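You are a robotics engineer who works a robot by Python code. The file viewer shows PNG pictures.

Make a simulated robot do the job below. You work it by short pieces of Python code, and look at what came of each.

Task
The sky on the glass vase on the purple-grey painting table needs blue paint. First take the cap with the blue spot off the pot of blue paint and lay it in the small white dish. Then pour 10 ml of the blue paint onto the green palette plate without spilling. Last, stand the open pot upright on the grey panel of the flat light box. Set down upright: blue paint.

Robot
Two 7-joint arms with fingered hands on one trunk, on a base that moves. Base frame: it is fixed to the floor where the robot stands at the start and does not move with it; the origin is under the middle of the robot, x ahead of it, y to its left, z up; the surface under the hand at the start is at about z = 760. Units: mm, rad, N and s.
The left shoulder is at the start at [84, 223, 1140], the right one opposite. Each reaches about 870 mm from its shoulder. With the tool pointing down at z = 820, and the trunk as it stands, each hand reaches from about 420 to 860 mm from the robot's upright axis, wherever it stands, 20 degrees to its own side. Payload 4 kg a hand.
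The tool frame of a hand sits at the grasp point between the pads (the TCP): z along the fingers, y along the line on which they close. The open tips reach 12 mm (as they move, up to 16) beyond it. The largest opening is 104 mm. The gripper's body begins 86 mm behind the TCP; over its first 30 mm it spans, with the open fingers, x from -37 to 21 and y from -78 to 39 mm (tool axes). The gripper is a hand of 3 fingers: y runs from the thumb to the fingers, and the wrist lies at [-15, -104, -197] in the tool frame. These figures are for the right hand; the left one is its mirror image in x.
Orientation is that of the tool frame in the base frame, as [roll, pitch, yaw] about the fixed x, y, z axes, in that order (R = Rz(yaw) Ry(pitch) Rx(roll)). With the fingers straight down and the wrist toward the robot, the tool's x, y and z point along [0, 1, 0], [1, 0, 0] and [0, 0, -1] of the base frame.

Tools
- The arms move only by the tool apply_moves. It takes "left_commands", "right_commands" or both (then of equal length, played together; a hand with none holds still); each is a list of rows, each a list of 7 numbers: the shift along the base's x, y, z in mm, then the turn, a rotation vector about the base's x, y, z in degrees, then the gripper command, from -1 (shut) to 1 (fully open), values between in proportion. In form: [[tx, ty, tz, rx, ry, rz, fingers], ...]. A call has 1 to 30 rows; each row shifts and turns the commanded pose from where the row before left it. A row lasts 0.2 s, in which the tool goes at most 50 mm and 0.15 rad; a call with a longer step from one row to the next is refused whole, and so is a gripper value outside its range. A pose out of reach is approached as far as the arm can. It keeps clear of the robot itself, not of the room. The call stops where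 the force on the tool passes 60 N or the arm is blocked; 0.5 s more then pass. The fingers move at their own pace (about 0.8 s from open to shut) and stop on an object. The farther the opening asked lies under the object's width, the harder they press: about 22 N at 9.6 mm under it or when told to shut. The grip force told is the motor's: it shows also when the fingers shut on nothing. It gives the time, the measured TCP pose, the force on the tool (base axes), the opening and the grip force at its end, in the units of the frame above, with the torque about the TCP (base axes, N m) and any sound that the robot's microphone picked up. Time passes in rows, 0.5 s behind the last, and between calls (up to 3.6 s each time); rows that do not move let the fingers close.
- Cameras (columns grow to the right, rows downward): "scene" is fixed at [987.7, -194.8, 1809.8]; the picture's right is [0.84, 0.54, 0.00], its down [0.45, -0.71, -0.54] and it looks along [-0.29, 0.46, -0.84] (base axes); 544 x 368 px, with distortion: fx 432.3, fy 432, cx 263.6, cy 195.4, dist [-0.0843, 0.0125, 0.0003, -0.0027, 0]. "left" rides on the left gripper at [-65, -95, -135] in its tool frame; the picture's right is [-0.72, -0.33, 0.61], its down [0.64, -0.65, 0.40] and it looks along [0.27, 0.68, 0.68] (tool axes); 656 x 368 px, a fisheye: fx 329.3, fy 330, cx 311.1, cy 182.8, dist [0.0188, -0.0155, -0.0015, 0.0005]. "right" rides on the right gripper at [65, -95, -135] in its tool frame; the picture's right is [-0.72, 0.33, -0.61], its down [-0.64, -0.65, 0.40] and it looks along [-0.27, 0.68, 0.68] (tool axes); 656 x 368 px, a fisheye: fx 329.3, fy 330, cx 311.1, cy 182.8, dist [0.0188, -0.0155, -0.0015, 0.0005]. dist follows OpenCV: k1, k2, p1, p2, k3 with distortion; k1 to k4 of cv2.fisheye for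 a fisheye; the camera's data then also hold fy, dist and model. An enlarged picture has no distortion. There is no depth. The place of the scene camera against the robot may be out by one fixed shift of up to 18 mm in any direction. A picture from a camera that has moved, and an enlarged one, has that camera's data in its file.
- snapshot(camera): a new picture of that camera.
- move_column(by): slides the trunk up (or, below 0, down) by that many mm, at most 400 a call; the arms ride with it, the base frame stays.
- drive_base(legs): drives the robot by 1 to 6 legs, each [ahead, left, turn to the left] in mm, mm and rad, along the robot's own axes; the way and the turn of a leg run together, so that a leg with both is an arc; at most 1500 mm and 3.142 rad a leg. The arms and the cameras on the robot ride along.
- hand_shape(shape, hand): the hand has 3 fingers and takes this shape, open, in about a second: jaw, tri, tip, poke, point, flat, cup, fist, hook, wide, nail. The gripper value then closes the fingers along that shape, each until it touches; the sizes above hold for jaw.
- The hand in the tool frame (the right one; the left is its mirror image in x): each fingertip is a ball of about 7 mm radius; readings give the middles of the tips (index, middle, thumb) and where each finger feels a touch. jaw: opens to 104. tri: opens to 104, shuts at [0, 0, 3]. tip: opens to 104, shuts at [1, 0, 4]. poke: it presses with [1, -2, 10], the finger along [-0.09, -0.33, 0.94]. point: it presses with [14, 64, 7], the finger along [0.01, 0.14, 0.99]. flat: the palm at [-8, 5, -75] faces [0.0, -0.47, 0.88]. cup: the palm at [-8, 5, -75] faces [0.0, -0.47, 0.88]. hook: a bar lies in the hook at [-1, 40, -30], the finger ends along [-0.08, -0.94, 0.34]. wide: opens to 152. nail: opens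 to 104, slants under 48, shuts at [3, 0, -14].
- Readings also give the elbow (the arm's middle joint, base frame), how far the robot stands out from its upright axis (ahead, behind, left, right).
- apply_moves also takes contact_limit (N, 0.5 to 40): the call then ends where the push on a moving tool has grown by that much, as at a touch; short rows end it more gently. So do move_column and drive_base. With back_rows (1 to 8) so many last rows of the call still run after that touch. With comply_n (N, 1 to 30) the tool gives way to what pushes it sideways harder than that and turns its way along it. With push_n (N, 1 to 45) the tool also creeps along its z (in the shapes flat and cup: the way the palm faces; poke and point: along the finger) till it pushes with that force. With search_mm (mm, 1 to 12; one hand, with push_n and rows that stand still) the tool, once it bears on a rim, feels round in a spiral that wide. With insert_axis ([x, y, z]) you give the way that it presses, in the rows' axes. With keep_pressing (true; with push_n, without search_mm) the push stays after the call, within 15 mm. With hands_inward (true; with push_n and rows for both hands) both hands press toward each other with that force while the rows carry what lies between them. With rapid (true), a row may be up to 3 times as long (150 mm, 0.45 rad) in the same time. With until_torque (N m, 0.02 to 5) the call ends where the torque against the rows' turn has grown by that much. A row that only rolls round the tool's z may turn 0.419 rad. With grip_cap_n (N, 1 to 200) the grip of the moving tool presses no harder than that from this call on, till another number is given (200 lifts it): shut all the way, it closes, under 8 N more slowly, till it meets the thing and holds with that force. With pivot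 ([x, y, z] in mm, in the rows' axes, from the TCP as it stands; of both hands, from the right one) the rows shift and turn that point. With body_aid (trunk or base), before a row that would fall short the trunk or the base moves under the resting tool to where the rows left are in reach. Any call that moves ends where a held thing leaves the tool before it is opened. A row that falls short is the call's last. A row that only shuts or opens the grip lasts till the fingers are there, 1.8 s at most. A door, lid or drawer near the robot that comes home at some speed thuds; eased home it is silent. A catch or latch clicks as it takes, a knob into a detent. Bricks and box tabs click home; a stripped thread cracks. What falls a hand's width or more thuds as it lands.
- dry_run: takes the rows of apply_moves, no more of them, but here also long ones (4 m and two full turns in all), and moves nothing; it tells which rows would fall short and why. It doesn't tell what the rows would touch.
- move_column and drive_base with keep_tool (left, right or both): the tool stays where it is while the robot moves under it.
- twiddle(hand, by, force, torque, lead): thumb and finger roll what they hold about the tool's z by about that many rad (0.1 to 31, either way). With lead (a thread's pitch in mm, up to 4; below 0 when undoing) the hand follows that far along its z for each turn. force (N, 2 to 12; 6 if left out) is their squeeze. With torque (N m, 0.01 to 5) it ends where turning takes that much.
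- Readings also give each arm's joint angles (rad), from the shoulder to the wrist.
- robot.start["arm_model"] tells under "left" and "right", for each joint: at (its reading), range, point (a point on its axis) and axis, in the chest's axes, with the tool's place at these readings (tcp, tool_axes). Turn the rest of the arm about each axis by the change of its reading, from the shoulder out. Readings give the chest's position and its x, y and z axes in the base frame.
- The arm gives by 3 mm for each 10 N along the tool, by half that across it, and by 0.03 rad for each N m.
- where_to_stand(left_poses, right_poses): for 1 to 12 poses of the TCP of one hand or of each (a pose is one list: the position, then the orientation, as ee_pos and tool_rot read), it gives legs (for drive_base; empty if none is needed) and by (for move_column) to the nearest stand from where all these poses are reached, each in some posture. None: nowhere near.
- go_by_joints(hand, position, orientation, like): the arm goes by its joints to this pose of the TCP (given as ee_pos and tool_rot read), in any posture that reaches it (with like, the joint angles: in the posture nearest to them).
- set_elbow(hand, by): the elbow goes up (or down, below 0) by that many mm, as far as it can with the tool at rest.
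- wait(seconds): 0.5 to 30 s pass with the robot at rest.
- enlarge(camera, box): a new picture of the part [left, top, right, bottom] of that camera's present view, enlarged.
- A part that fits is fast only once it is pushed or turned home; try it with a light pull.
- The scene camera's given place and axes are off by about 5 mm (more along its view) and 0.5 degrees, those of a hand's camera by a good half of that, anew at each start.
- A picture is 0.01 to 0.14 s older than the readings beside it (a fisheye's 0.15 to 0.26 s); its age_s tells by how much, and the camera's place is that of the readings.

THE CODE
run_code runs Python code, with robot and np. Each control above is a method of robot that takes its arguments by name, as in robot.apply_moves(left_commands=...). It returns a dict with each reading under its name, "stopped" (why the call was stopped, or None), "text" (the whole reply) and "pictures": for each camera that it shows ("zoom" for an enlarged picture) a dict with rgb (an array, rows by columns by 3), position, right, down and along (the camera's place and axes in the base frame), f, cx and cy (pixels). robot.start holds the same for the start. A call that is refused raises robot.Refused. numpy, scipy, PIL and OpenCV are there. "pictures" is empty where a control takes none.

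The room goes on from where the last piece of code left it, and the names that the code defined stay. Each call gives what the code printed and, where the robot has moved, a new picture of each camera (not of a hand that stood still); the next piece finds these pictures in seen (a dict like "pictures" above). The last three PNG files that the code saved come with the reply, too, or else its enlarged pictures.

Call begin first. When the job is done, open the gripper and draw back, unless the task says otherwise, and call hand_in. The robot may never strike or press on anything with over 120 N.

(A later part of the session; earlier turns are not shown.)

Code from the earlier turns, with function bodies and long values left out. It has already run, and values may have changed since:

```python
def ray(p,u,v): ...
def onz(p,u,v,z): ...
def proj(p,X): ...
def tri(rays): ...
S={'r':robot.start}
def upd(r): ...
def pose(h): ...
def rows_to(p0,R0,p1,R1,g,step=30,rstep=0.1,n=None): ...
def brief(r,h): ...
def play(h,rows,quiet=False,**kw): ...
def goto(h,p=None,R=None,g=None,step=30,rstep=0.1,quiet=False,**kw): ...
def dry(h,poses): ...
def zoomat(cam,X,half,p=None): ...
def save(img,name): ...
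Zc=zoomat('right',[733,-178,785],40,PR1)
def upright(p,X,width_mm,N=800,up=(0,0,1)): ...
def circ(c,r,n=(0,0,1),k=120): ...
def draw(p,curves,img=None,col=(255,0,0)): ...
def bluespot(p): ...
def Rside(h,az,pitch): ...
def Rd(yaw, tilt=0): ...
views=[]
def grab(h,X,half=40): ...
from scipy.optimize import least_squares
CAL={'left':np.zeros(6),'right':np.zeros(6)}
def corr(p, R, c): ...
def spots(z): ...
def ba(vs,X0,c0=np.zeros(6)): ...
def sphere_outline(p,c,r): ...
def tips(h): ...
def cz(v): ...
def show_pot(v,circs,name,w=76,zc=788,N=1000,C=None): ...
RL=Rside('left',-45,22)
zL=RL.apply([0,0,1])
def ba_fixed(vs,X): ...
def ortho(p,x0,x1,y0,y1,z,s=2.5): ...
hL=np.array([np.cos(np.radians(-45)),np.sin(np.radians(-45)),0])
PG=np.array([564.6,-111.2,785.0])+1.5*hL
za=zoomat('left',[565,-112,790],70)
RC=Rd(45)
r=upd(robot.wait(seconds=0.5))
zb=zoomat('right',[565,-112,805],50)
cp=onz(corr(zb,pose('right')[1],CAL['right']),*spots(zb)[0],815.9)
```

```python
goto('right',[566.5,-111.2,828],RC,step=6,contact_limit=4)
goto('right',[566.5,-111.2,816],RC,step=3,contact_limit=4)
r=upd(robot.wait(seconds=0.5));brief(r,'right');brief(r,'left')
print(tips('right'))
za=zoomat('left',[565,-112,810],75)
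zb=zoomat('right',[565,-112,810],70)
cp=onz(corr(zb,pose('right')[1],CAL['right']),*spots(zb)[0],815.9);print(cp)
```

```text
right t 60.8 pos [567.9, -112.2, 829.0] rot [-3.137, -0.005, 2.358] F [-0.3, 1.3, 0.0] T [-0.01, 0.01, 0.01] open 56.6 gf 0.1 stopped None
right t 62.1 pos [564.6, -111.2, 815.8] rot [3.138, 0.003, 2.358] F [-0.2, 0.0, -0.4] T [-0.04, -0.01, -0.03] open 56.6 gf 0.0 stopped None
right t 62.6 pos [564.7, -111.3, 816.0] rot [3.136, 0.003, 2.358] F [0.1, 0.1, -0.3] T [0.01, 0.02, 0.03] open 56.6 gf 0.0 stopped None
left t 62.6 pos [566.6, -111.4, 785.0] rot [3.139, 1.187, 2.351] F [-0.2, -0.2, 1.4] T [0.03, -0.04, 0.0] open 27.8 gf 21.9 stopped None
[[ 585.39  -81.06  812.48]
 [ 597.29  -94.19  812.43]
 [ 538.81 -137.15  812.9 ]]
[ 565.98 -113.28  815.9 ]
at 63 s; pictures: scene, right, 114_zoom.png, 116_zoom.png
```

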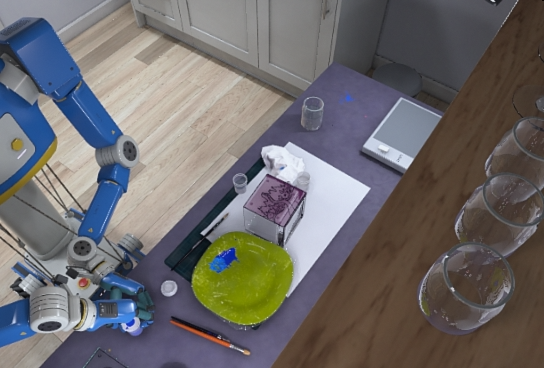

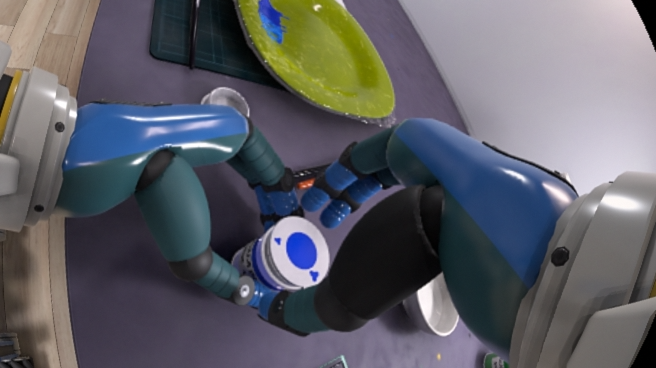

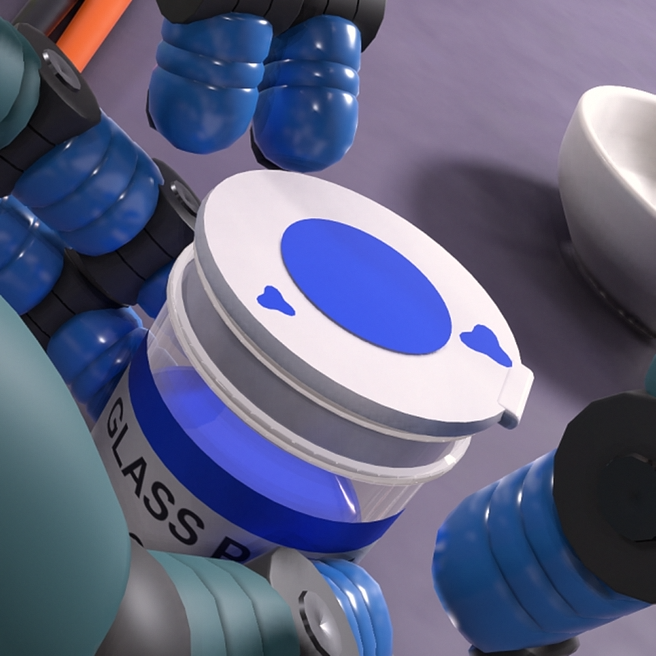

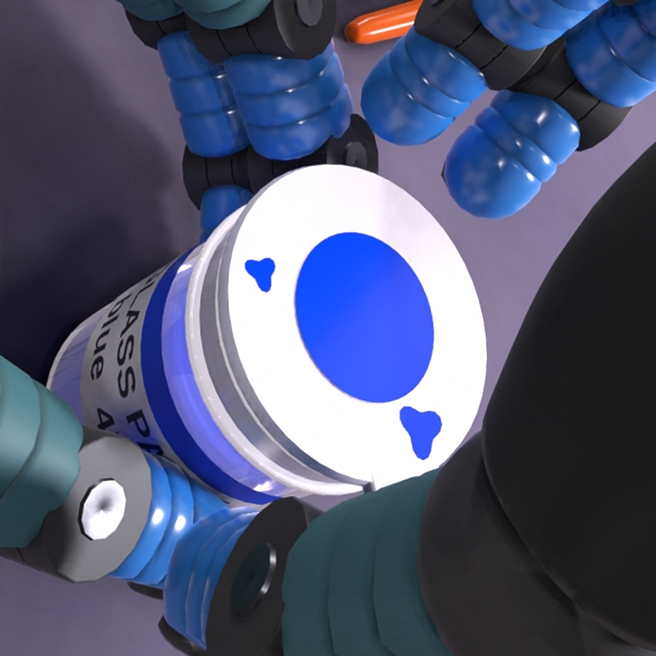

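```python
qa=corr(za,pose('left')[1],CAL['left']);qb=corr(zb,pose('right')[1],CAL['right'])
cs=tri([ray(qa,*spots(za)[0]),ray(qb,*spots(zb)[0])]);print('cap',cs)
for n,a,b in [('index',(200,105),(408,98)),('middle',(305,120),(492,170)),('thumb',(508,578),(232,580))]:
    t=tri([ray(qa,*a),ray(qb,*b)]);print(n,t,RC.inv().apply(t[0]-cs[0]))
print(S['r']['left_fingertips'],S['r'].get('left_touch'))
```

```text
cap (array([ 569.59, -112.43,  811.75]), [np.float64(0.2853631982215904), np.float64(0.2853631982215819)])
index (array([591.94, -81.85, 808.07]), [np.float64(0.09685530800525527), np.float64(0.0968553080053254)]) [ 5.81 37.43  3.68]
middle (array([603.39, -94.25, 809.3 ]), [np.float64(0.35924055617009537), np.float64(0.3592405561700693)]) [-11.05  36.75   2.45]
thumb (array([ 543.16, -138.26,  808.5 ]), [np.float64(0.03813980651268858), np.float64(0.038139806512621936)]) [  0.42 -36.95   3.25]
[[-4.7, 20.2, 4.1], [11.4, 20.0, 4.0], [0.1, -23.6, 2.7]] [[-5.4, 14.6, 3.0], [10.5, 15.9, 4.6], [0.3, -19.2, 2.2]]
at 63 s; pictures: none, as the robot has not moved
```

```python
r=play('right',[[0.6,-0.6,-0.3,0,0,0,0.1]],quiet=True)
r=play('right',[[0,0,0,0,0,0,-1]]*4,grip_cap_n=6)
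r=upd(robot.wait(seconds=1));brief(r,'right');brief(r,'left')
for k in ('right_fingertips','right_touch','left_fingertips','left_touch','right_mean force','left_mean force'):print(k,r.get(k))
za=zoomat('left',[565,-112,810],75)
zb=zoomat('right',[565,-112,810],70)
```

```text
right t 65.3 pos [566.2, -111.5, 815.0] rot [3.138, 0.003, 2.358] F [-0.6, -0.5, 0.6] T [0.03, 0.01, 0.01] open 36.6 gf 4.8 stopped None
right t 66.3 pos [566.2, -111.4, 815.1] rot [3.136, 0.003, 2.358] F [-1.3, 0.2, 0.6] T [-0.04, -0.03, 0.05] open 35.7 gf 5.7 stopped None
left t 66.3 pos [566.6, -111.3, 785.0] rot [3.139, 1.187, 2.351] F [-0.3, 0.2, 1.8] T [0.0, -0.02, 0.02] open 27.6 gf 21.9 stopped None
right_fingertips [[5.4, 25.1, 4.1], [-11.2, 23.4, 3.6], [1.0, -26.3, 3.6]]
right_touch [[4.6, 20.6, 4.3], [-8.9, 18.1, 3.8], [0.2, -21.2, 3.3]]
left_fingertips [[-4.7, 20.2, 4.1], [11.4, 21.3, 3.5], [1.3, -23.9, 2.6]]
left_touch [[-5.3, 16.0, 3.2], [11.0, 16.2, 4.1], [1.1, -18.8, 4.0]]
right_mean force [-0.42, 0.04, -0.15]
left_mean force [0.01, -0.12, 1.57]
at 66 s; pictures: scene, right, 122_zoom.png, 124_zoom.png
```

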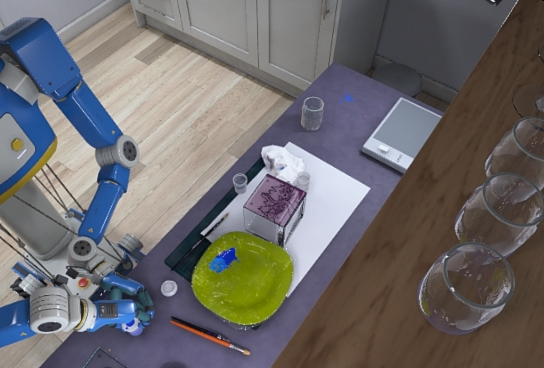

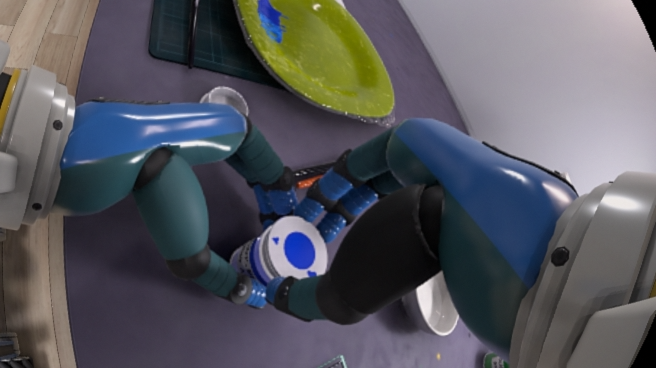

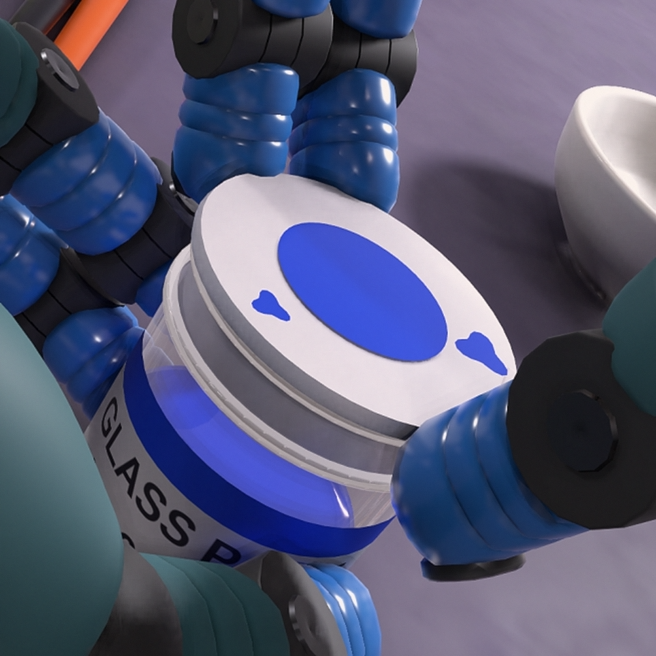

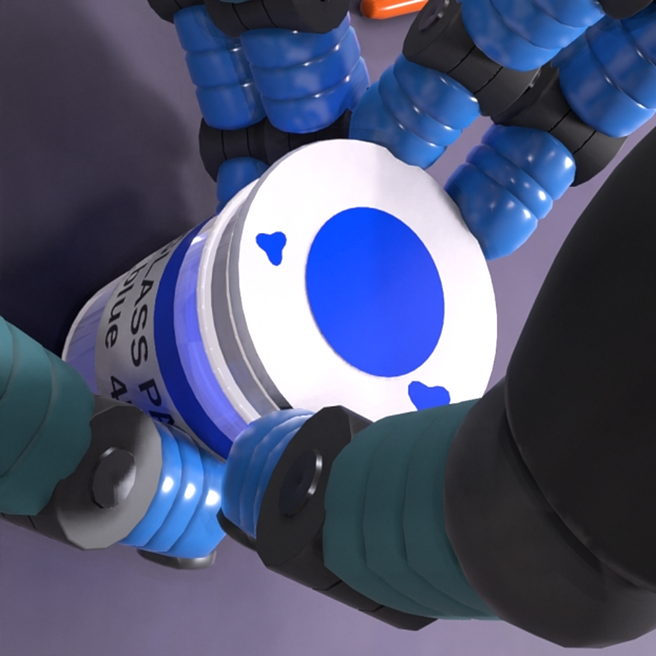

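```python
def both():
    r=S['r']
    print('t',r['t'],'| R z',r['right_ee_pos'][2],'F',r.get('right_mean force',r['right_contact_force']),'op',r['right_opening'],'gf',r['right_gripper_force'],'| L z',r['left_ee_pos'][2],'F',r.get('left_mean force',r['left_contact_force']),'op',r['left_opening'],r['stopped'])
    print('    Rtouch',r.get('right_touch'),'Ltouch',r.get('left_touch'), r.get('sound',''))
r=play('right',[[0,0,0,0,0,0,-1]]*3,grip_cap_n=16,quiet=True);both()
for i in range(3):
    r=play('right',[[0,0,1,0,0,0,-1]]*2+[[0,0,0,0,0,0,-1]]*2,quiet=True);both()
za=zoomat('left',[565,-112,810],75)
print(r['text'])
```

```text
t 67.0 | R z 814.9 F [-0.34, -0.13, 0.01] op 33.3 gf 15.9 | L z 785.0 F [0.07, 0.28, 1.4] op 27.6 None
    Rtouch [[5.0, 20.5, 2.5], [-9.5, 18.1, 3.0], [0.0, -21.0, 2.2]] Ltouch [[-4.6, 16.1, 3.2], [11.1, 15.6, 3.9], [1.0, -18.2, 3.8]] 
t 67.9 | R z 815.4 F [-0.7, 0.48, -1.05] op 32.8 gf 16.5 | L z 785.0 F [0.53, -0.18, 1.23] op 27.6 None
    Rtouch [[4.6, 20.3, 4.3], [-9.0, 17.6, 3.6], [-0.5, -20.8, 3.5]] Ltouch [[-4.5, 15.6, 3.2], [11.3, 16.1, 3.3], [0.3, -19.1, 2.4]] 
t 68.8 | R z 816.8 F [-0.09, 0.1, -2.46] op 32.8 gf 15.6 | L z 783.3 F [0.08, -0.71, 2.69] op 27.6 None
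    Rtouch [[4.9, 20.5, 3.7], [-9.4, 18.9, 4.4], [0.1, -21.0, 2.5]] Ltouch [[-4.5, 16.4, 2.5], [10.4, 16.0, 4.0], [0.0, -19.0, 3.1]] 
t 69.7 | R z 818.9 F [-0.25, 0.03, -5.18] op 33.1 gf 15.6 | L z 784.8 F [-0.35, 0.07, 4.65] op 27.6 None
    Rtouch [[5.0, 20.0, 4.0], [-9.3, 17.2, 4.2], [-0.6, -21.8, 3.8]] Ltouch [[-6.8, 16.8, 2.9], [10.0, 15.9, 4.1], [0.0, -19.2, 2.7]] 
t: 69.7
left_ee_pos: [565.8, -109.8, 784.8]
left_tool_rot: [3.135, 1.191, 2.349]
left_contact_force: [-0.5, 0.2, 5.4]
left_mean force: [-0.35, 0.07, 4.65]
left_ft_torque: [0.01, 0.01, -0.03]
left_opening: 27.6
left_gripper_force: 22.1
left_shape: jaw
left_fingertips: [[-4.7, 20.2, 4.1], [11.0, 19.7, 4.0], [-0.6, -23.8, 3.2]]
left_touch: [[-6.8, 16.8, 2.9], [10.0, 15.9, 4.1], [0.0, -19.2, 2.7]]
left_joint angles: [0.394, 0.148, -1.026, 1.609, -0.773, -1.094, 2.637]
left_elbow: [213.0, 235.1, 846.2]
right_ee_pos: [566.1, -111.4, 818.9]
right_tool_rot: [3.138, 0.004, 2.357]
right_contact_force: [-0.1, -0.6, -4.8]
right_mean force: [-0.25, 0.03, -5.18]
right_ft_torque: [-0.05, 0.05, 0.05]
right_opening: 33.1
right_gripper_force: 15.6
right_shape: jaw
right_fingertips: [[6.4, 23.7, 3.9], [-10.5, 22.8, 4.6], [0.7, -26.2, 3.0]]
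right_touch: [[5.0, 20.0, 4.0], [-9.3, 17.2, 4.2], [-0.6, -21.8, 3.8]]
right_joint angles: [0.672, 0.834, -0.723, 1.84, 1.004, -1.08, 0.11]
right_elbow: [279.1, -425.7, 981.6]
right joints allow a turn about the tool's z of: [1.571, -2.967]
trunk travel left (down, up): [-550.0, 390.0]
robot x, y, heading: [-0.8, 0.2, -0.001]
stands out: [623.0, 305.0, 303.0, 505.0]
chest position: [2.5, -1.9, 1134.9]
chest axes: [[1.0, 0.0, -0.0024], [0.0, 1.0, 0.0011], [0.0024, -0.0011, 1.0]]
at 70 s; pictures: scene, right, 131_zoom.png
```

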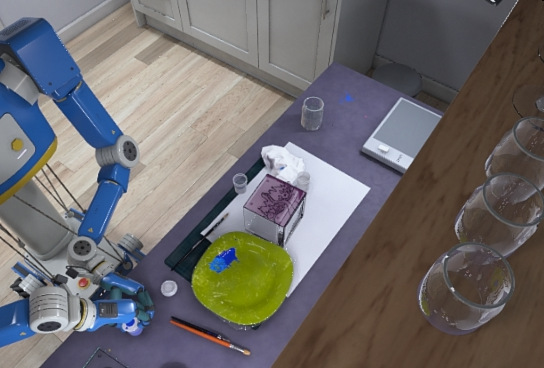

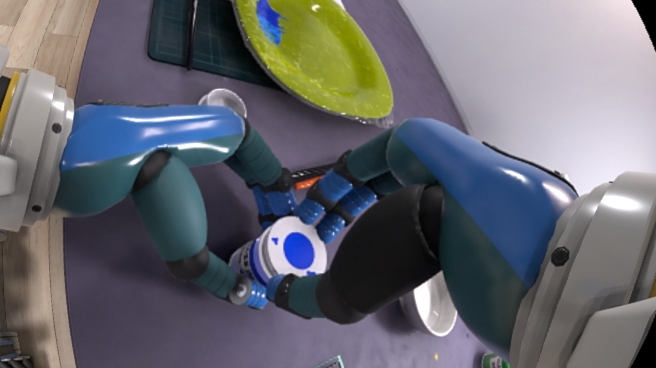

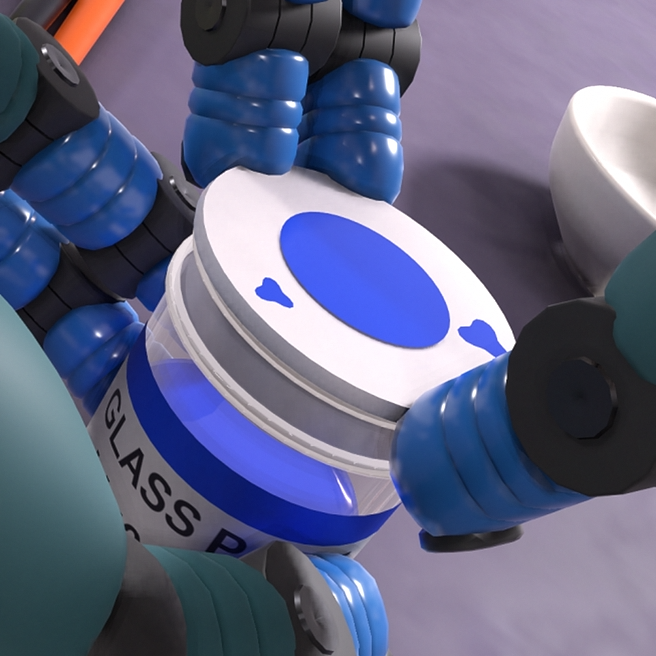

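```python
fprev=5
for i in range(6):
    r=play('right',[[0,0,1,0,0,0,-1]]*2+[[0,0,0,0,0,0,-1]]*2,quiet=True,grip_cap_n=200);both()
    f=-r['right_mean force'][2]
    for line in r['text'].split('\n'):
        if 'sound' in line or 'heard' in line: print(line)
    if r['stopped'] or f<fprev-1.5 or f>22: break
    fprev=f
za=zoomat('left',[565,-112,810],75)
zb=zoomat('right',[565,-112,810],70)
```

```text
t 70.6 | R z 822.5 F [0.6, 0.21, 0.09] op 31.9 gf 22.2 | L z 784.1 F [-0.12, 0.26, 1.16] op 27.6 None
    Rtouch [[3.7, 20.2, 3.1], [-9.5, 18.2, 3.8], [1.8, -20.9, 2.5]] Ltouch [[-5.1, 16.6, 2.7], [11.1, 15.6, 3.5], [0.3, -19.0, 2.7]] 
heard: pop
at 71 s; pictures: scene, right, 135_zoom.png, 137_zoom.png
```

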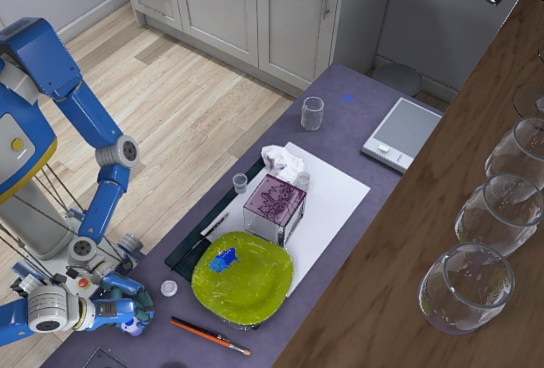

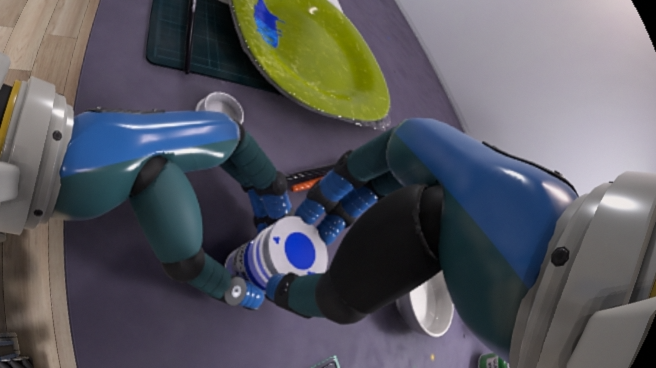

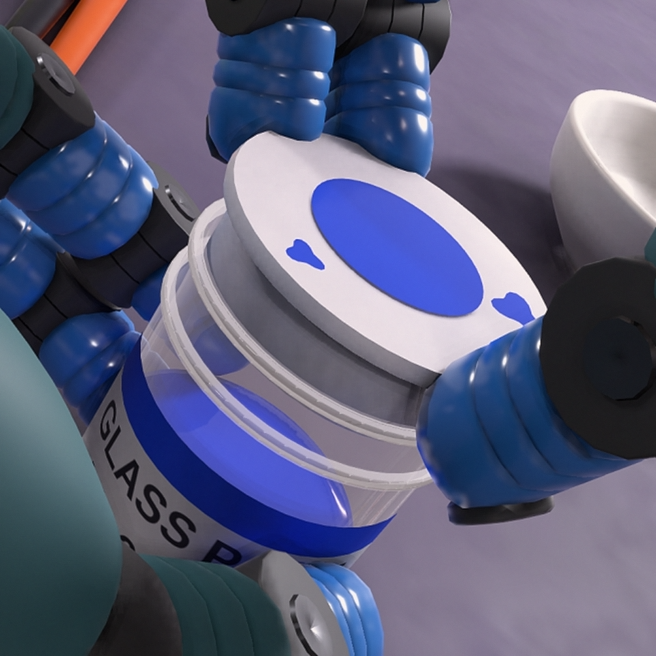

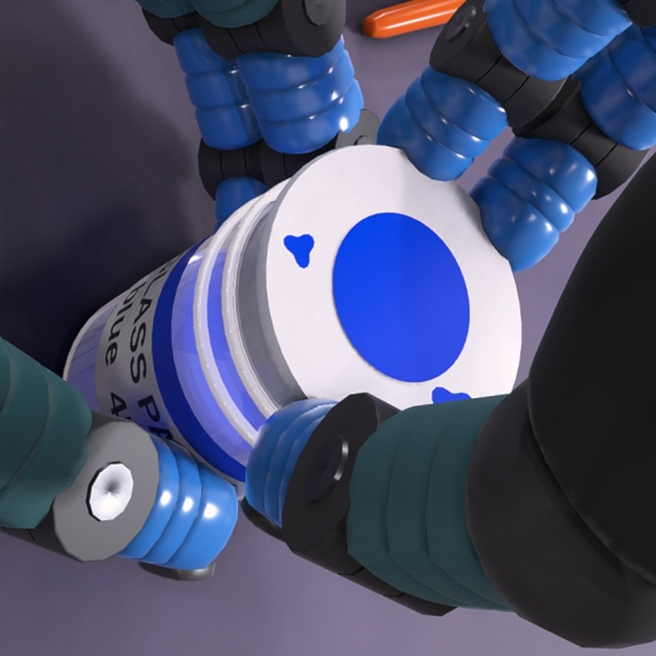

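```python
r=play('right',[[0,0,3,0,0,0,-1]]*5+[[0,0,10,0,0,0,-1]]*4,grip_cap_n=12,quiet=True);both()
r=upd(robot.wait(seconds=0.5))
zd=zoomat('left',[733,-178,780],45)
qd=corr(zd,pose('left')[1],CAL['left'])
qc=corr(Zc,views[1]['R'],CAL['right'])
Ud=upright(qd,[733,-178,780],110,700);Uc=upright(qc,[733,-178,780],110,700)
save(np.hstack([Ud['rgb'],Uc['rgb']]),'d.png')
za=zoomat('left',[565,-112,800],70)
vpot_L=dict(h='left',zoom=za,R=pose('left')[1],tcp=pose('left')[0])
save(za['rgb'],'p.png')
```

```text
t 72.8 | R z 879.7 F [0.5, -0.3, 0.0] op 33.0 gf 11.5 | L z 784.2 F [-0.2, -0.1, 0.8] op 27.6 None
    Rtouch [[4.8, 18.7, 4.3], [-10.2, 18.3, 3.6], [0.1, -21.0, 3.3]] Ltouch [[-4.6, 16.1, 3.1], [11.4, 16.6, 3.3], [-0.7, -19.2, 2.8]]
at 73 s; pictures: scene, right, d.png, p.png
```

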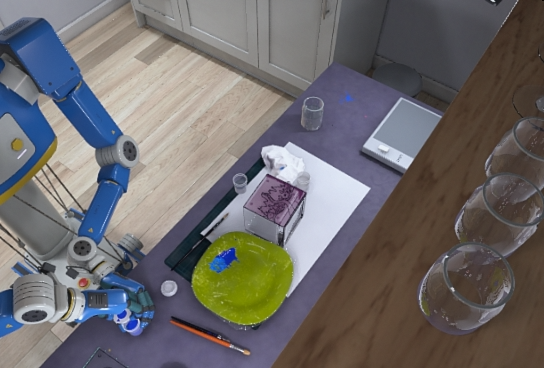

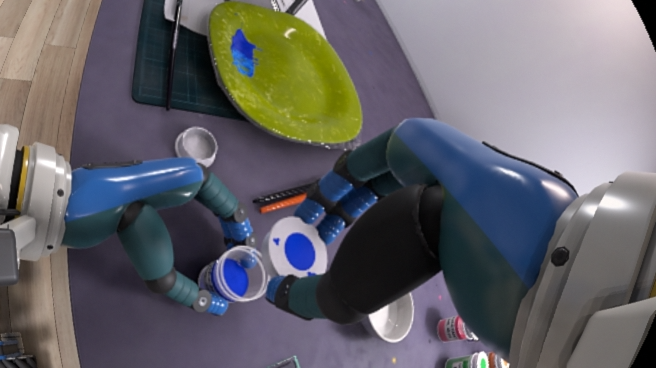

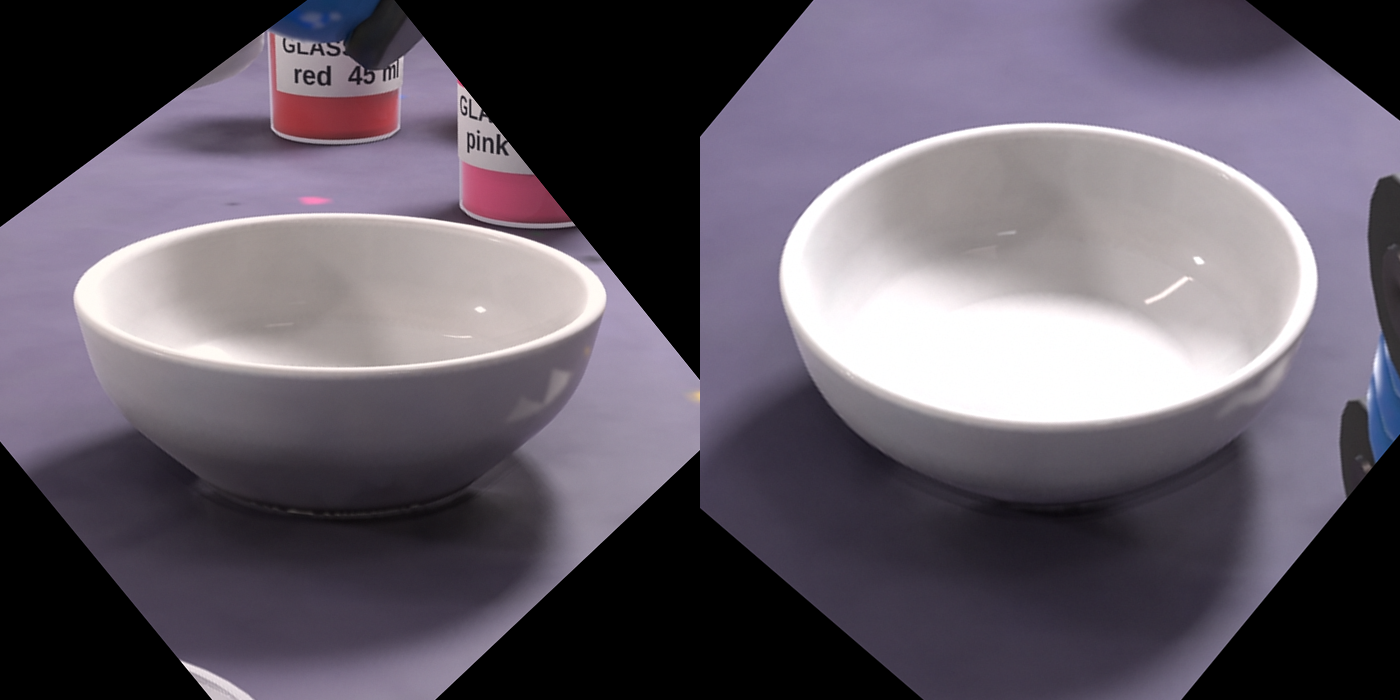

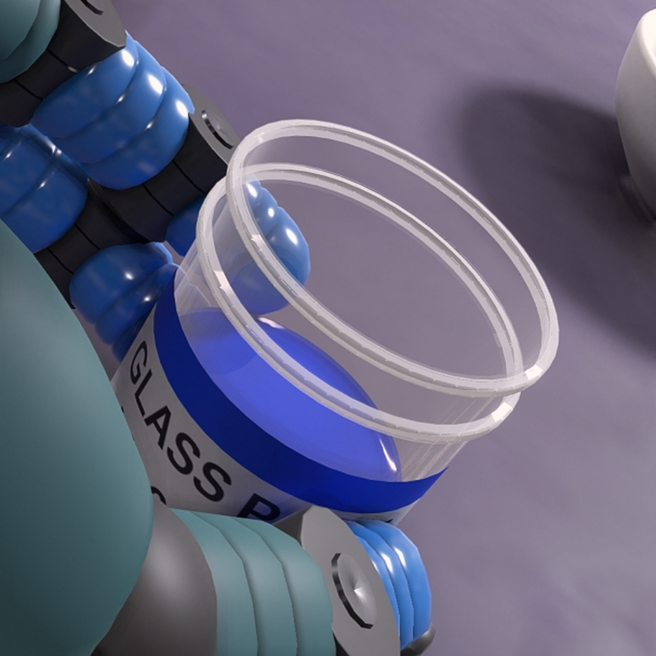

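```python
def circ_res(p,pts,c,r,n=(0,0,1)):
    uv=proj(p,circ(c,r,n,720));D=np.linalg.norm(np.array(c)-p['position'])
    out=[]
    cen=uv.mean(0)
    for q in pts:
        d=np.linalg.norm(uv-q,axis=1);i=d.argmin();j=(i+1)%719;k=(i-1)%719
        t=uv[j]-uv[k];t/=np.linalg.norm(t);nn=np.array([t[1],-t[0]])
        if nn@(uv[i]-cen)<0: nn=-nn
        out.append((np.array(q)-uv[i])@nn*D/p['f'])
    return np.array(out)
pd=[(74,298),(606,298),(340,213),(340,378),(170,355),(510,353),(170,233),(510,232)]
pc=[(80,275),(617,275),(348,123),(348,432),(170,393),(530,390),(170,162),(530,164)]
s=least_squares(lambda x:np.r_[circ_res(Ud,pd,x[:3],x[3]),circ_res(Uc,pc,x[:3],x[3])],[733,-178,790,42]);print(s.x,s.fun)
s=least_squares(lambda x:circ_res(Uc,pc,[x[0],x[1],790],x[2]),[733,-178,42]);print(s.x,s.fun)
print(onz(Ud,340,517,761),onz(Ud,195,480,761),onz(Ud,480,480,761))
dry('right',[([735,-178,860],RC),([735,-178,780],RC)])
```

```text
[ 747.02 -180.26  786.32   42.91] [ 0.53 -0.39  0.11  0.56 -0.06 -0.56  0.03 -0.09 -0.53  0.32  0.08  0.15 -0.12  0.1  -0.15  0.14]
[ 741.71 -179.54   42.27] [-0.12 -0.04  0.11  0.15  0.06 -0.09  0.04  0.  ]
[ 712.24 -171.37  761.  ] [ 731.58 -152.63  761.  ] [ 720.95 -196.03  761.  ]
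every row is in reach
right fingertips at the last pose, as now bent (base frame): [[748.0, -157.0, 774.0], [759.0, -171.0, 774.0], [717.0, -197.0, 775.0]]
at 73 s; pictures: scene
```

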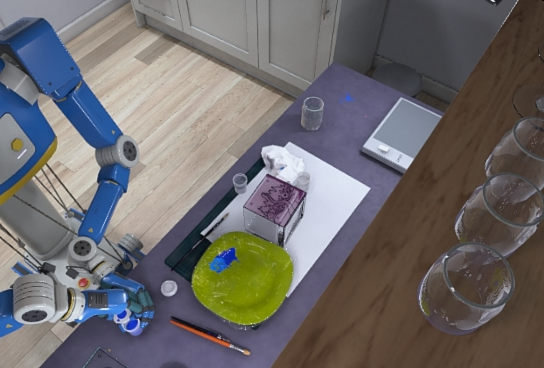

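```python
goto('right',[743,-180,875],RC,step=25)
goto('right',[743,-180,825],RC,step=12)
r=upd(robot.wait(seconds=0.5));brief(r,'right')
ze=zoomat('right',[743,-180,790],80)
qe=corr(ze,pose('right')[1],CAL['right'])
save(draw(qe,[circ([743,-180,788.5],42.4)]),'e.png')
zf=zoomat('left',[743,-180,800],55)
save(zf['rgb'],'f.png')
```

```text
right t 75.4 pos [744.2, -180.6, 874.6] rot [-3.137, -0.001, 2.351] F [0.1, 0.1, -0.2] T [-0.02, -0.03, 0.0] open 33.0 gf 12.0 stopped None
right t 76.9 pos [742.7, -180.0, 823.8] rot [-3.14, 0.004, 2.362] F [-0.2, -0.3, 0.5] T [0.01, 0.02, 0.0] open 33.0 gf 12.2 stopped None
right t 77.4 pos [742.6, -180.2, 823.9] rot [-3.14, 0.004, 2.362] F [0.4, -0.9, -0.3] T [0.01, 0.0, 0.01] open 33.0 gf 12.0 stopped None
at 77 s; pictures: scene, right, e.png, f.png
```

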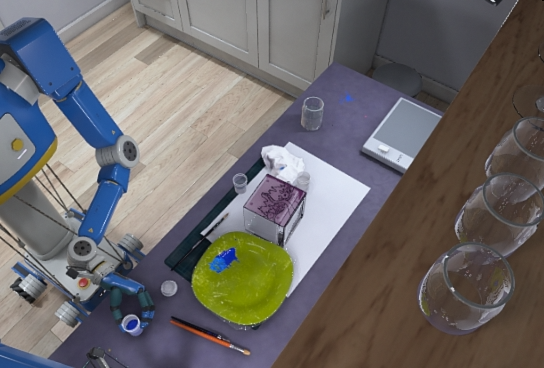

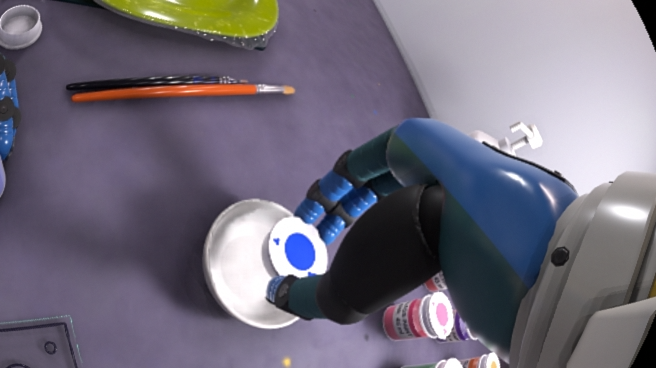

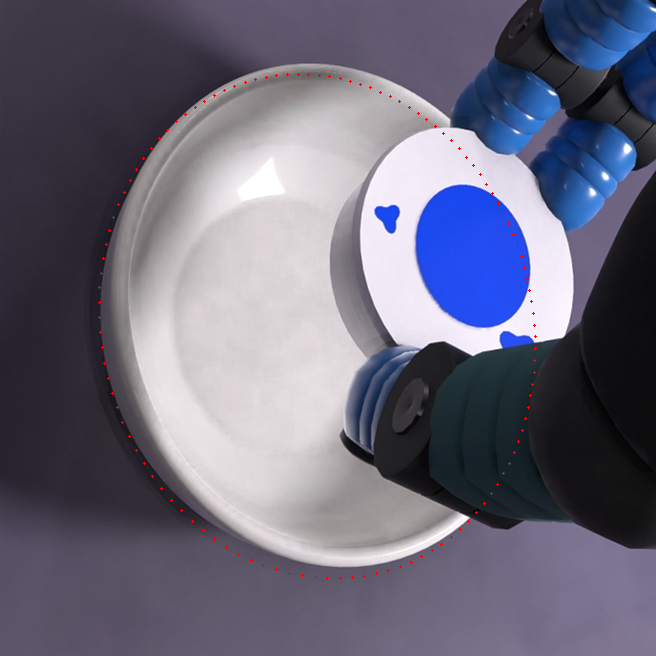

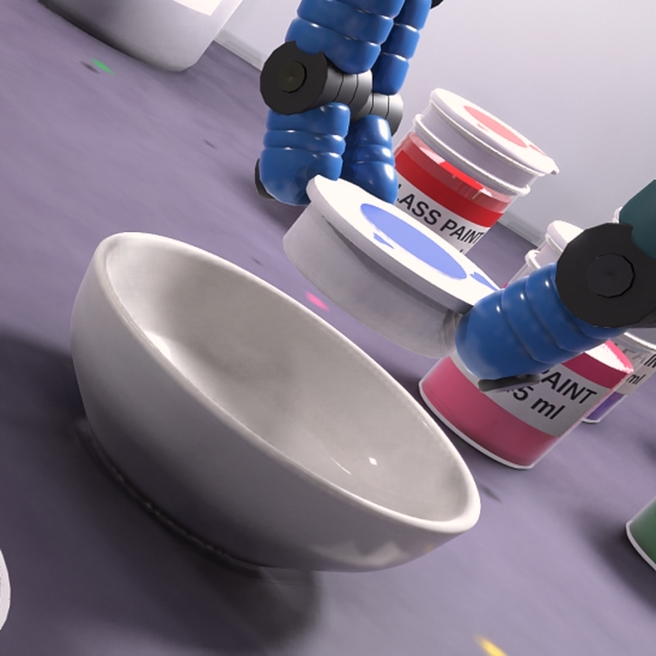

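```python
pe=[(310,64),(400,87),(345,567),(440,540),(230,523),(210,100)]
s=least_squares(lambda x:np.r_[circ_res(qe,pe,x[:3],x[3]),circ_res(Uc,pc,x[:3],x[3])],[743,-180,790,42]);print(s.x,s.fun)
DC=s.x[:3]
print('cap in tool',RC.inv().apply(onz(qe,*spots(ze)[0],pose('right')[0][2]-0.5)-pose('right')[0]))
tgt=np.r_[DC[:2],795]+RC.apply([1.2,1.5,0])
goto('right',tgt,RC,step=8)
r=play('right',[[0,0,-1.5,0,0,0,-1]]*12,contact_limit=2)
r=upd(robot.wait(seconds=0.5));both()
ze=zoomat('right',[743,-180,785],90)
zf=zoomat('left',[743,-180,790],55)
```

```text
[ 745.72 -179.16  787.69   42.59] [ 1.04  0.94 -0.28 -0.29 -1.21 -0.17 -1.23  1.25 -0.11  0.54 -0.14  0.86 -0.65  0.36]
cap in tool [-1.99  1.4   0.5 ]
right t 78.7 pos [746.3, -176.9, 795.0] rot [3.135, 0.003, 2.351] F [0.6, -0.4, 1.0] T [0.02, 0.0, 0.02] open 33.1 gf 12.2 stopped None
right t 80.3 pos [746.1, -177.5, 790.3] rot [3.135, 0.003, 2.351] F [-0.8, -0.1, -0.3] T [0.02, -0.03, -0.03] open 33.4 gf 12.2 stopped stopped in row 6 (right hand): the force on the tool changed by as much as was asked; the commanded pose now lies on the row's line, as far along as the tool got
t 80.8 | R z 790.4 F [-0.26, -0.43, 0.61] op 33.4 gf 12.8 | L z 784.0 F [0.22, -0.16, 0.43] op 27.2 None
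    Rtouch [[5.5, 18.9, 4.0], [-9.8, 19.9, 3.1], [-0.3, -20.3, 3.3]] Ltouch [[-6.4, 15.9, 4.4], [10.2, 16.1, 3.4], [-1.0, -18.6, 2.7]]
at 81 s; pictures: scene, right, 160_zoom.png, 162_zoom.png
```

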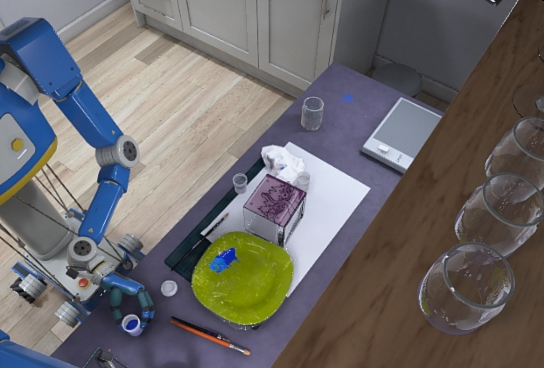

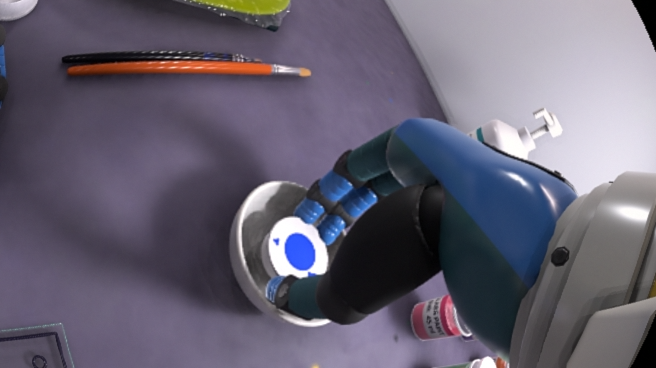

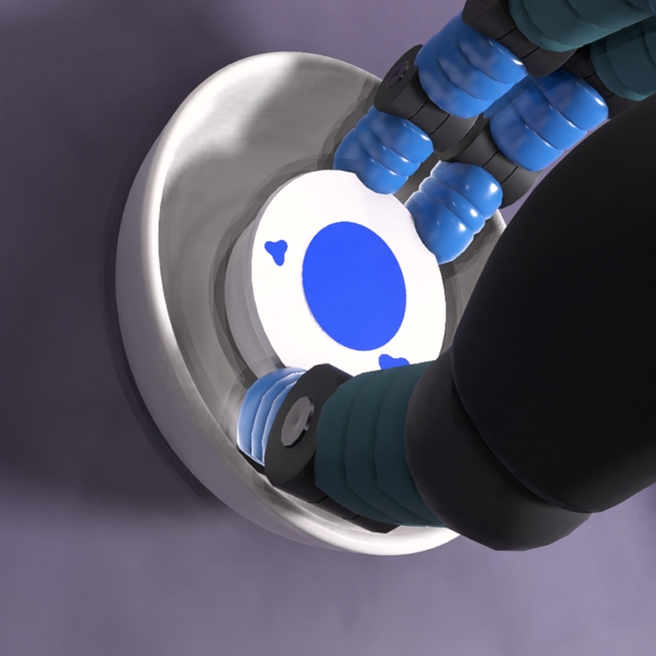

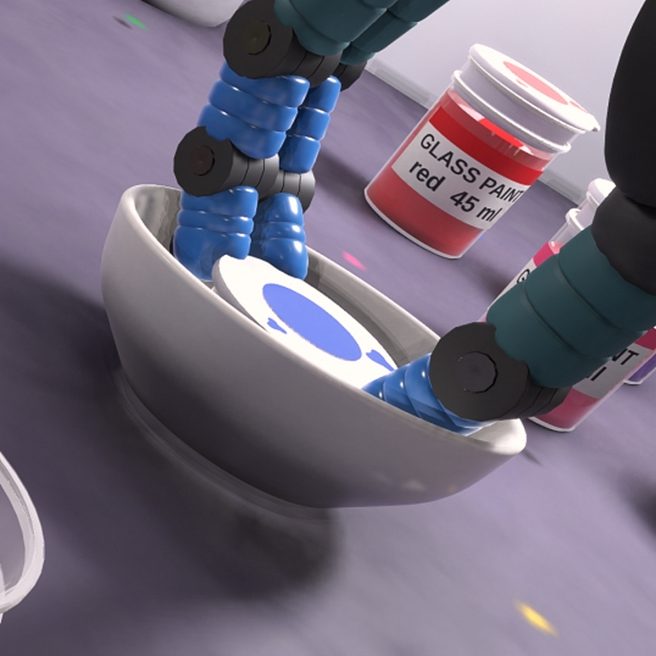

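```python
r=play('right',[[0,0,-1,0,0,0,-1]]*13,contact_limit=3)
r=upd(robot.wait(seconds=0.5));both()
ze=zoomat('right',[743,-180,785],90)
zf=zoomat('left',[743,-180,790],55)
```

```text
right t 82.3 pos [745.8, -176.7, 789.2] rot [3.133, 0.005, 2.351] F [-0.1, 0.2, 2.2] T [0.06, -0.05, 0.01] open 33.4 gf 12.2 stopped stopped in row 5 (right hand): the force on the tool changed by as much as was asked; the commanded pose now lies on the row's line, as far along as the tool got
t 82.8 | R z 789.2 F [-0.26, -0.3, 2.36] op 33.4 gf 12.1 | L z 784.2 F [0.04, 0.01, 0.13] op 27.2 None
    Rtouch [[5.5, 18.6, 3.9], [-10.9, 22.6, 2.7], [-0.2, -22.7, 2.6]] Ltouch [[-6.0, 14.9, 3.7], [11.3, 15.7, 3.8], [0.3, -18.3, 3.6]]
at 83 s; pictures: scene, 167_zoom.png, 169_zoom.png
```

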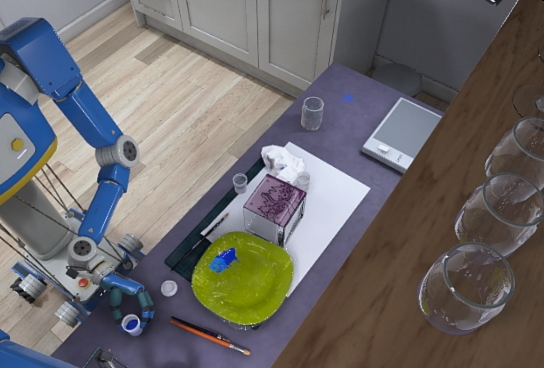

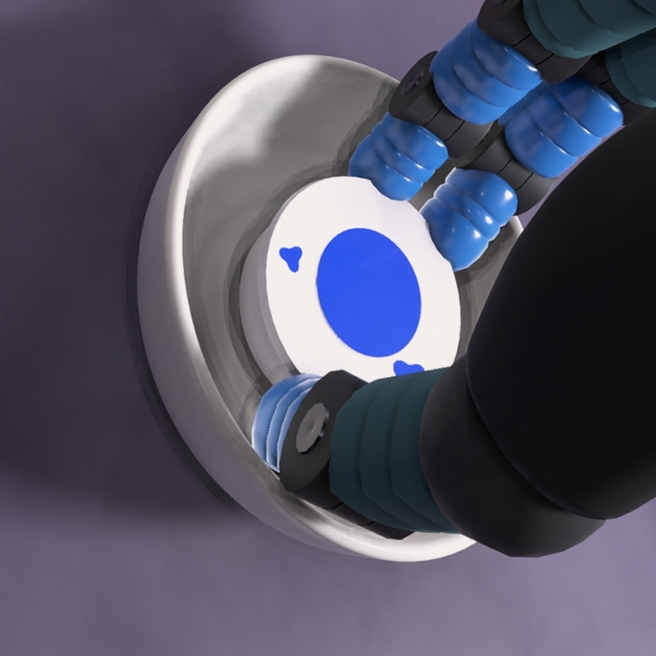

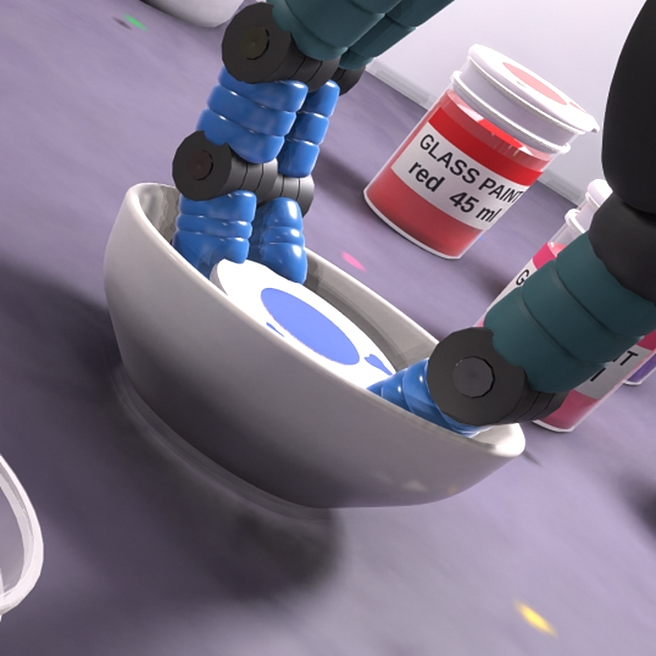

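```python
r=play('right',[[0,0,2,0,0,0,-1]]*3)
r=upd(robot.wait(seconds=1));both()
ze=zoomat('right',[743,-180,785],90)
zf=zoomat('left',[743,-180,790],55)
qe=corr(ze,pose('right')[1],CAL['right'])
pp=pose('right')[0]
print(pp, onz(qe,*spots(ze)[0],pp[2]-0.5))
save(draw(qe,[circ([743,-178,788.5],42.4)]),'e.png');save(zf['rgb'],'f.png')
```

```text
right t 83.7 pos [745.5, -177.5, 796.1] rot [3.137, 0.004, 2.354] F [0.4, -0.7, -0.9] T [-0.01, 0.0, 0.01] open 33.4 gf 11.9 stopped None
t 84.7 | R z 796.0 F [-0.09, 0.08, 0.08] op 33.4 gf 11.9 | L z 784.0 F [0.18, 0.13, 0.23] op 27.1 None
    Rtouch [[5.4, 18.6, 4.2], [-10.0, 17.5, 3.9], [0.1, -21.0, 2.7]] Ltouch [[-5.7, 15.9, 3.6], [11.1, 15.2, 3.5], [-0.5, -18.3, 3.7]] 
[ 745.4 -177.5  796. ] [ 746.01 -179.75  795.5 ]
at 85 s; pictures: scene, right, e.png, f.png
```

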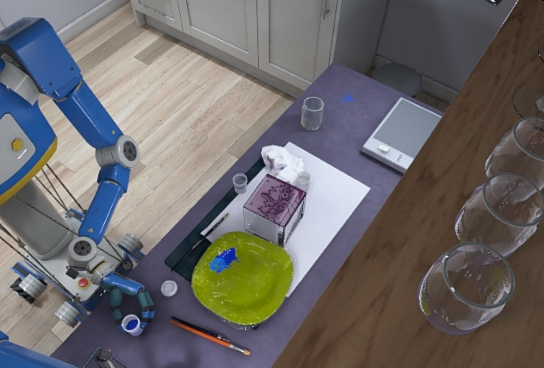

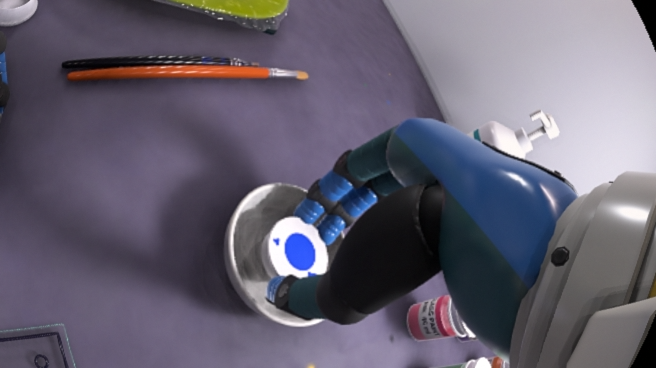

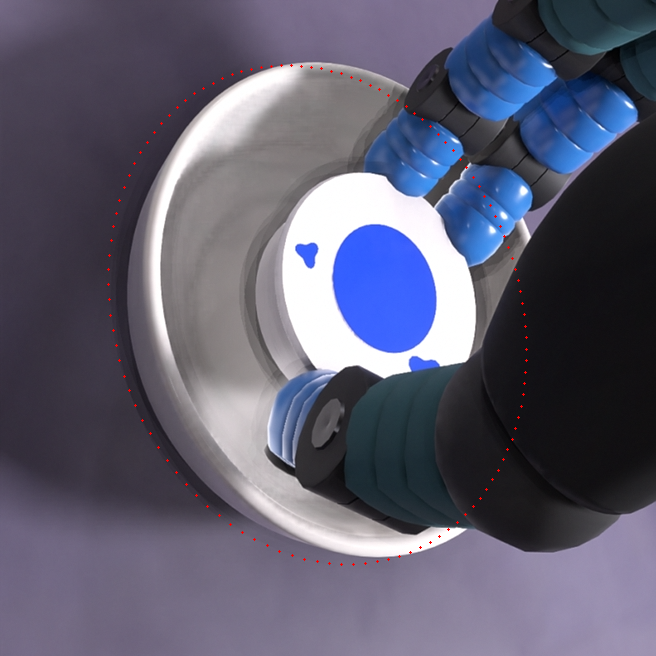

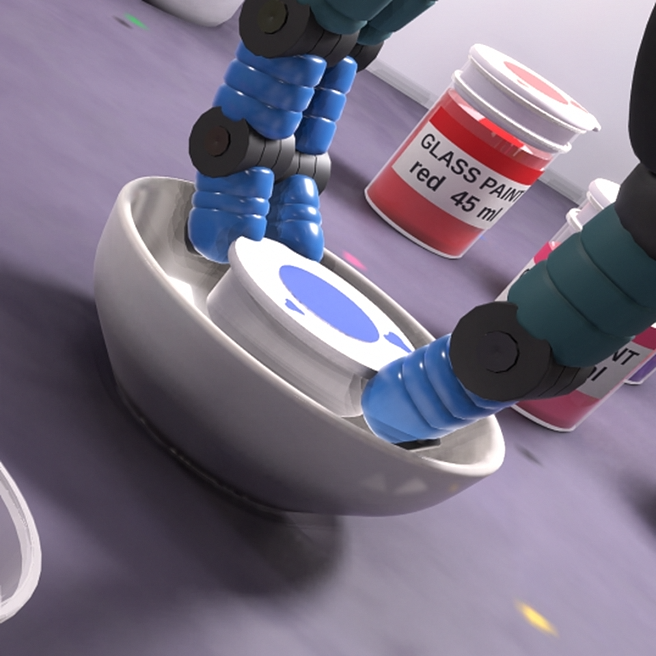

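```python
pe=[(310,62),(400,84),(143,260),(380,556),(450,538),(529,240),(195,118),(230,485)]
qf=corr(zf,pose('left')[1],CAL['left'])
pf=[(118,195),(160,177),(506,455),(470,478),(400,473),(250,385),(150,280),(430,345)]
s=least_squares(lambda x:circ_res(qe,pe,x[:3],42.5),[743,-180,790]);print(s.x,s.fun)
s=least_squares(lambda x:circ_res(qe,pe,x[:3],42.5,[x[3],x[4],1]),[743,-180,790,0,0]);print(s.x,s.fun)
s=least_squares(lambda x:circ_res(qf,pf,x[:3],42.5,[x[3],x[4],1]),[743,-180,790,0,0]);print(s.x,s.fun)
s=least_squares(lambda x:circ_res(Ud,pd,x[:3],42.5,[x[3],x[4],1]),[743,-180,790,0,0]);print(s.x,s.fun)
print(tri([ray(qe,*spots(ze)[0]),ray(qf,330,303)]))
```

```text
[ 747.99 -178.32  790.03] [ 0.07  0.14  0.05  0.12 -0.1  -0.11 -0.17 -0.01]
[ 748.03 -178.34  789.93    0.     -0.01] [ 0.    0.06  0.13  0.07 -0.02 -0.04 -0.1  -0.1 ]
[ 746.43 -175.92  786.4    -0.02   -0.  ] [-0.18  0.39  0.9  -1.25  0.66  0.67 -0.41 -0.92]
[ 744.04 -179.07  787.34   -0.      0.  ] [ 0.04  0.08  0.06  0.53 -0.28 -0.37 -0.04 -0.11]
(array([ 750.67, -178.67,  790.19]), [np.float64(0.407956585121091), np.float64(0.4079565851210063)])
at 85 s; pictures: none, as the robot has not moved
```

```python
r=play('right',[[1.0,0.5,-1.0,0,0,0,-1]]*2,contact_limit=3)
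r=play('right',[[0,0,0,0,0,0,41.5/52-1]]*3)
r=upd(robot.wait(seconds=0.5));both();print([l for l in r['text'].split('\n') if 'heard' in l])
ze=zoomat('right',[743,-180,785],90)
zf=zoomat('left',[743,-180,790],55)
```

```text
right t 85.4 pos [747.5, -176.5, 793.0] rot [3.135, 0.005, 2.353] F [0.1, -0.7, 0.3] T [0.0, -0.01, 0.01] open 32.6 gf 12.3 stopped None
right t 87.0 pos [747.9, -177.3, 792.8] rot [3.134, 0.005, 2.353] F [-0.4, -0.1, 0.9] T [0.04, -0.07, 0.0] open 40.8 gf 0.0 stopped None
t 87.5 | R z 793.1 F [0.37, 0.42, 1.78] op 39.7 gf 0.1 | L z 784.1 F [0.0, -0.44, -0.19] op 27.1 None
    Rtouch [None, [-12.4, 37.4, 4.2], [1.5, -38.2, 5.4]] Ltouch [[-5.9, 16.1, 4.6], [10.7, 16.7, 4.3], [-0.5, -18.8, 3.0]] 
[]
at 88 s; pictures: scene, right, 182_zoom.png, 184_zoom.png
```

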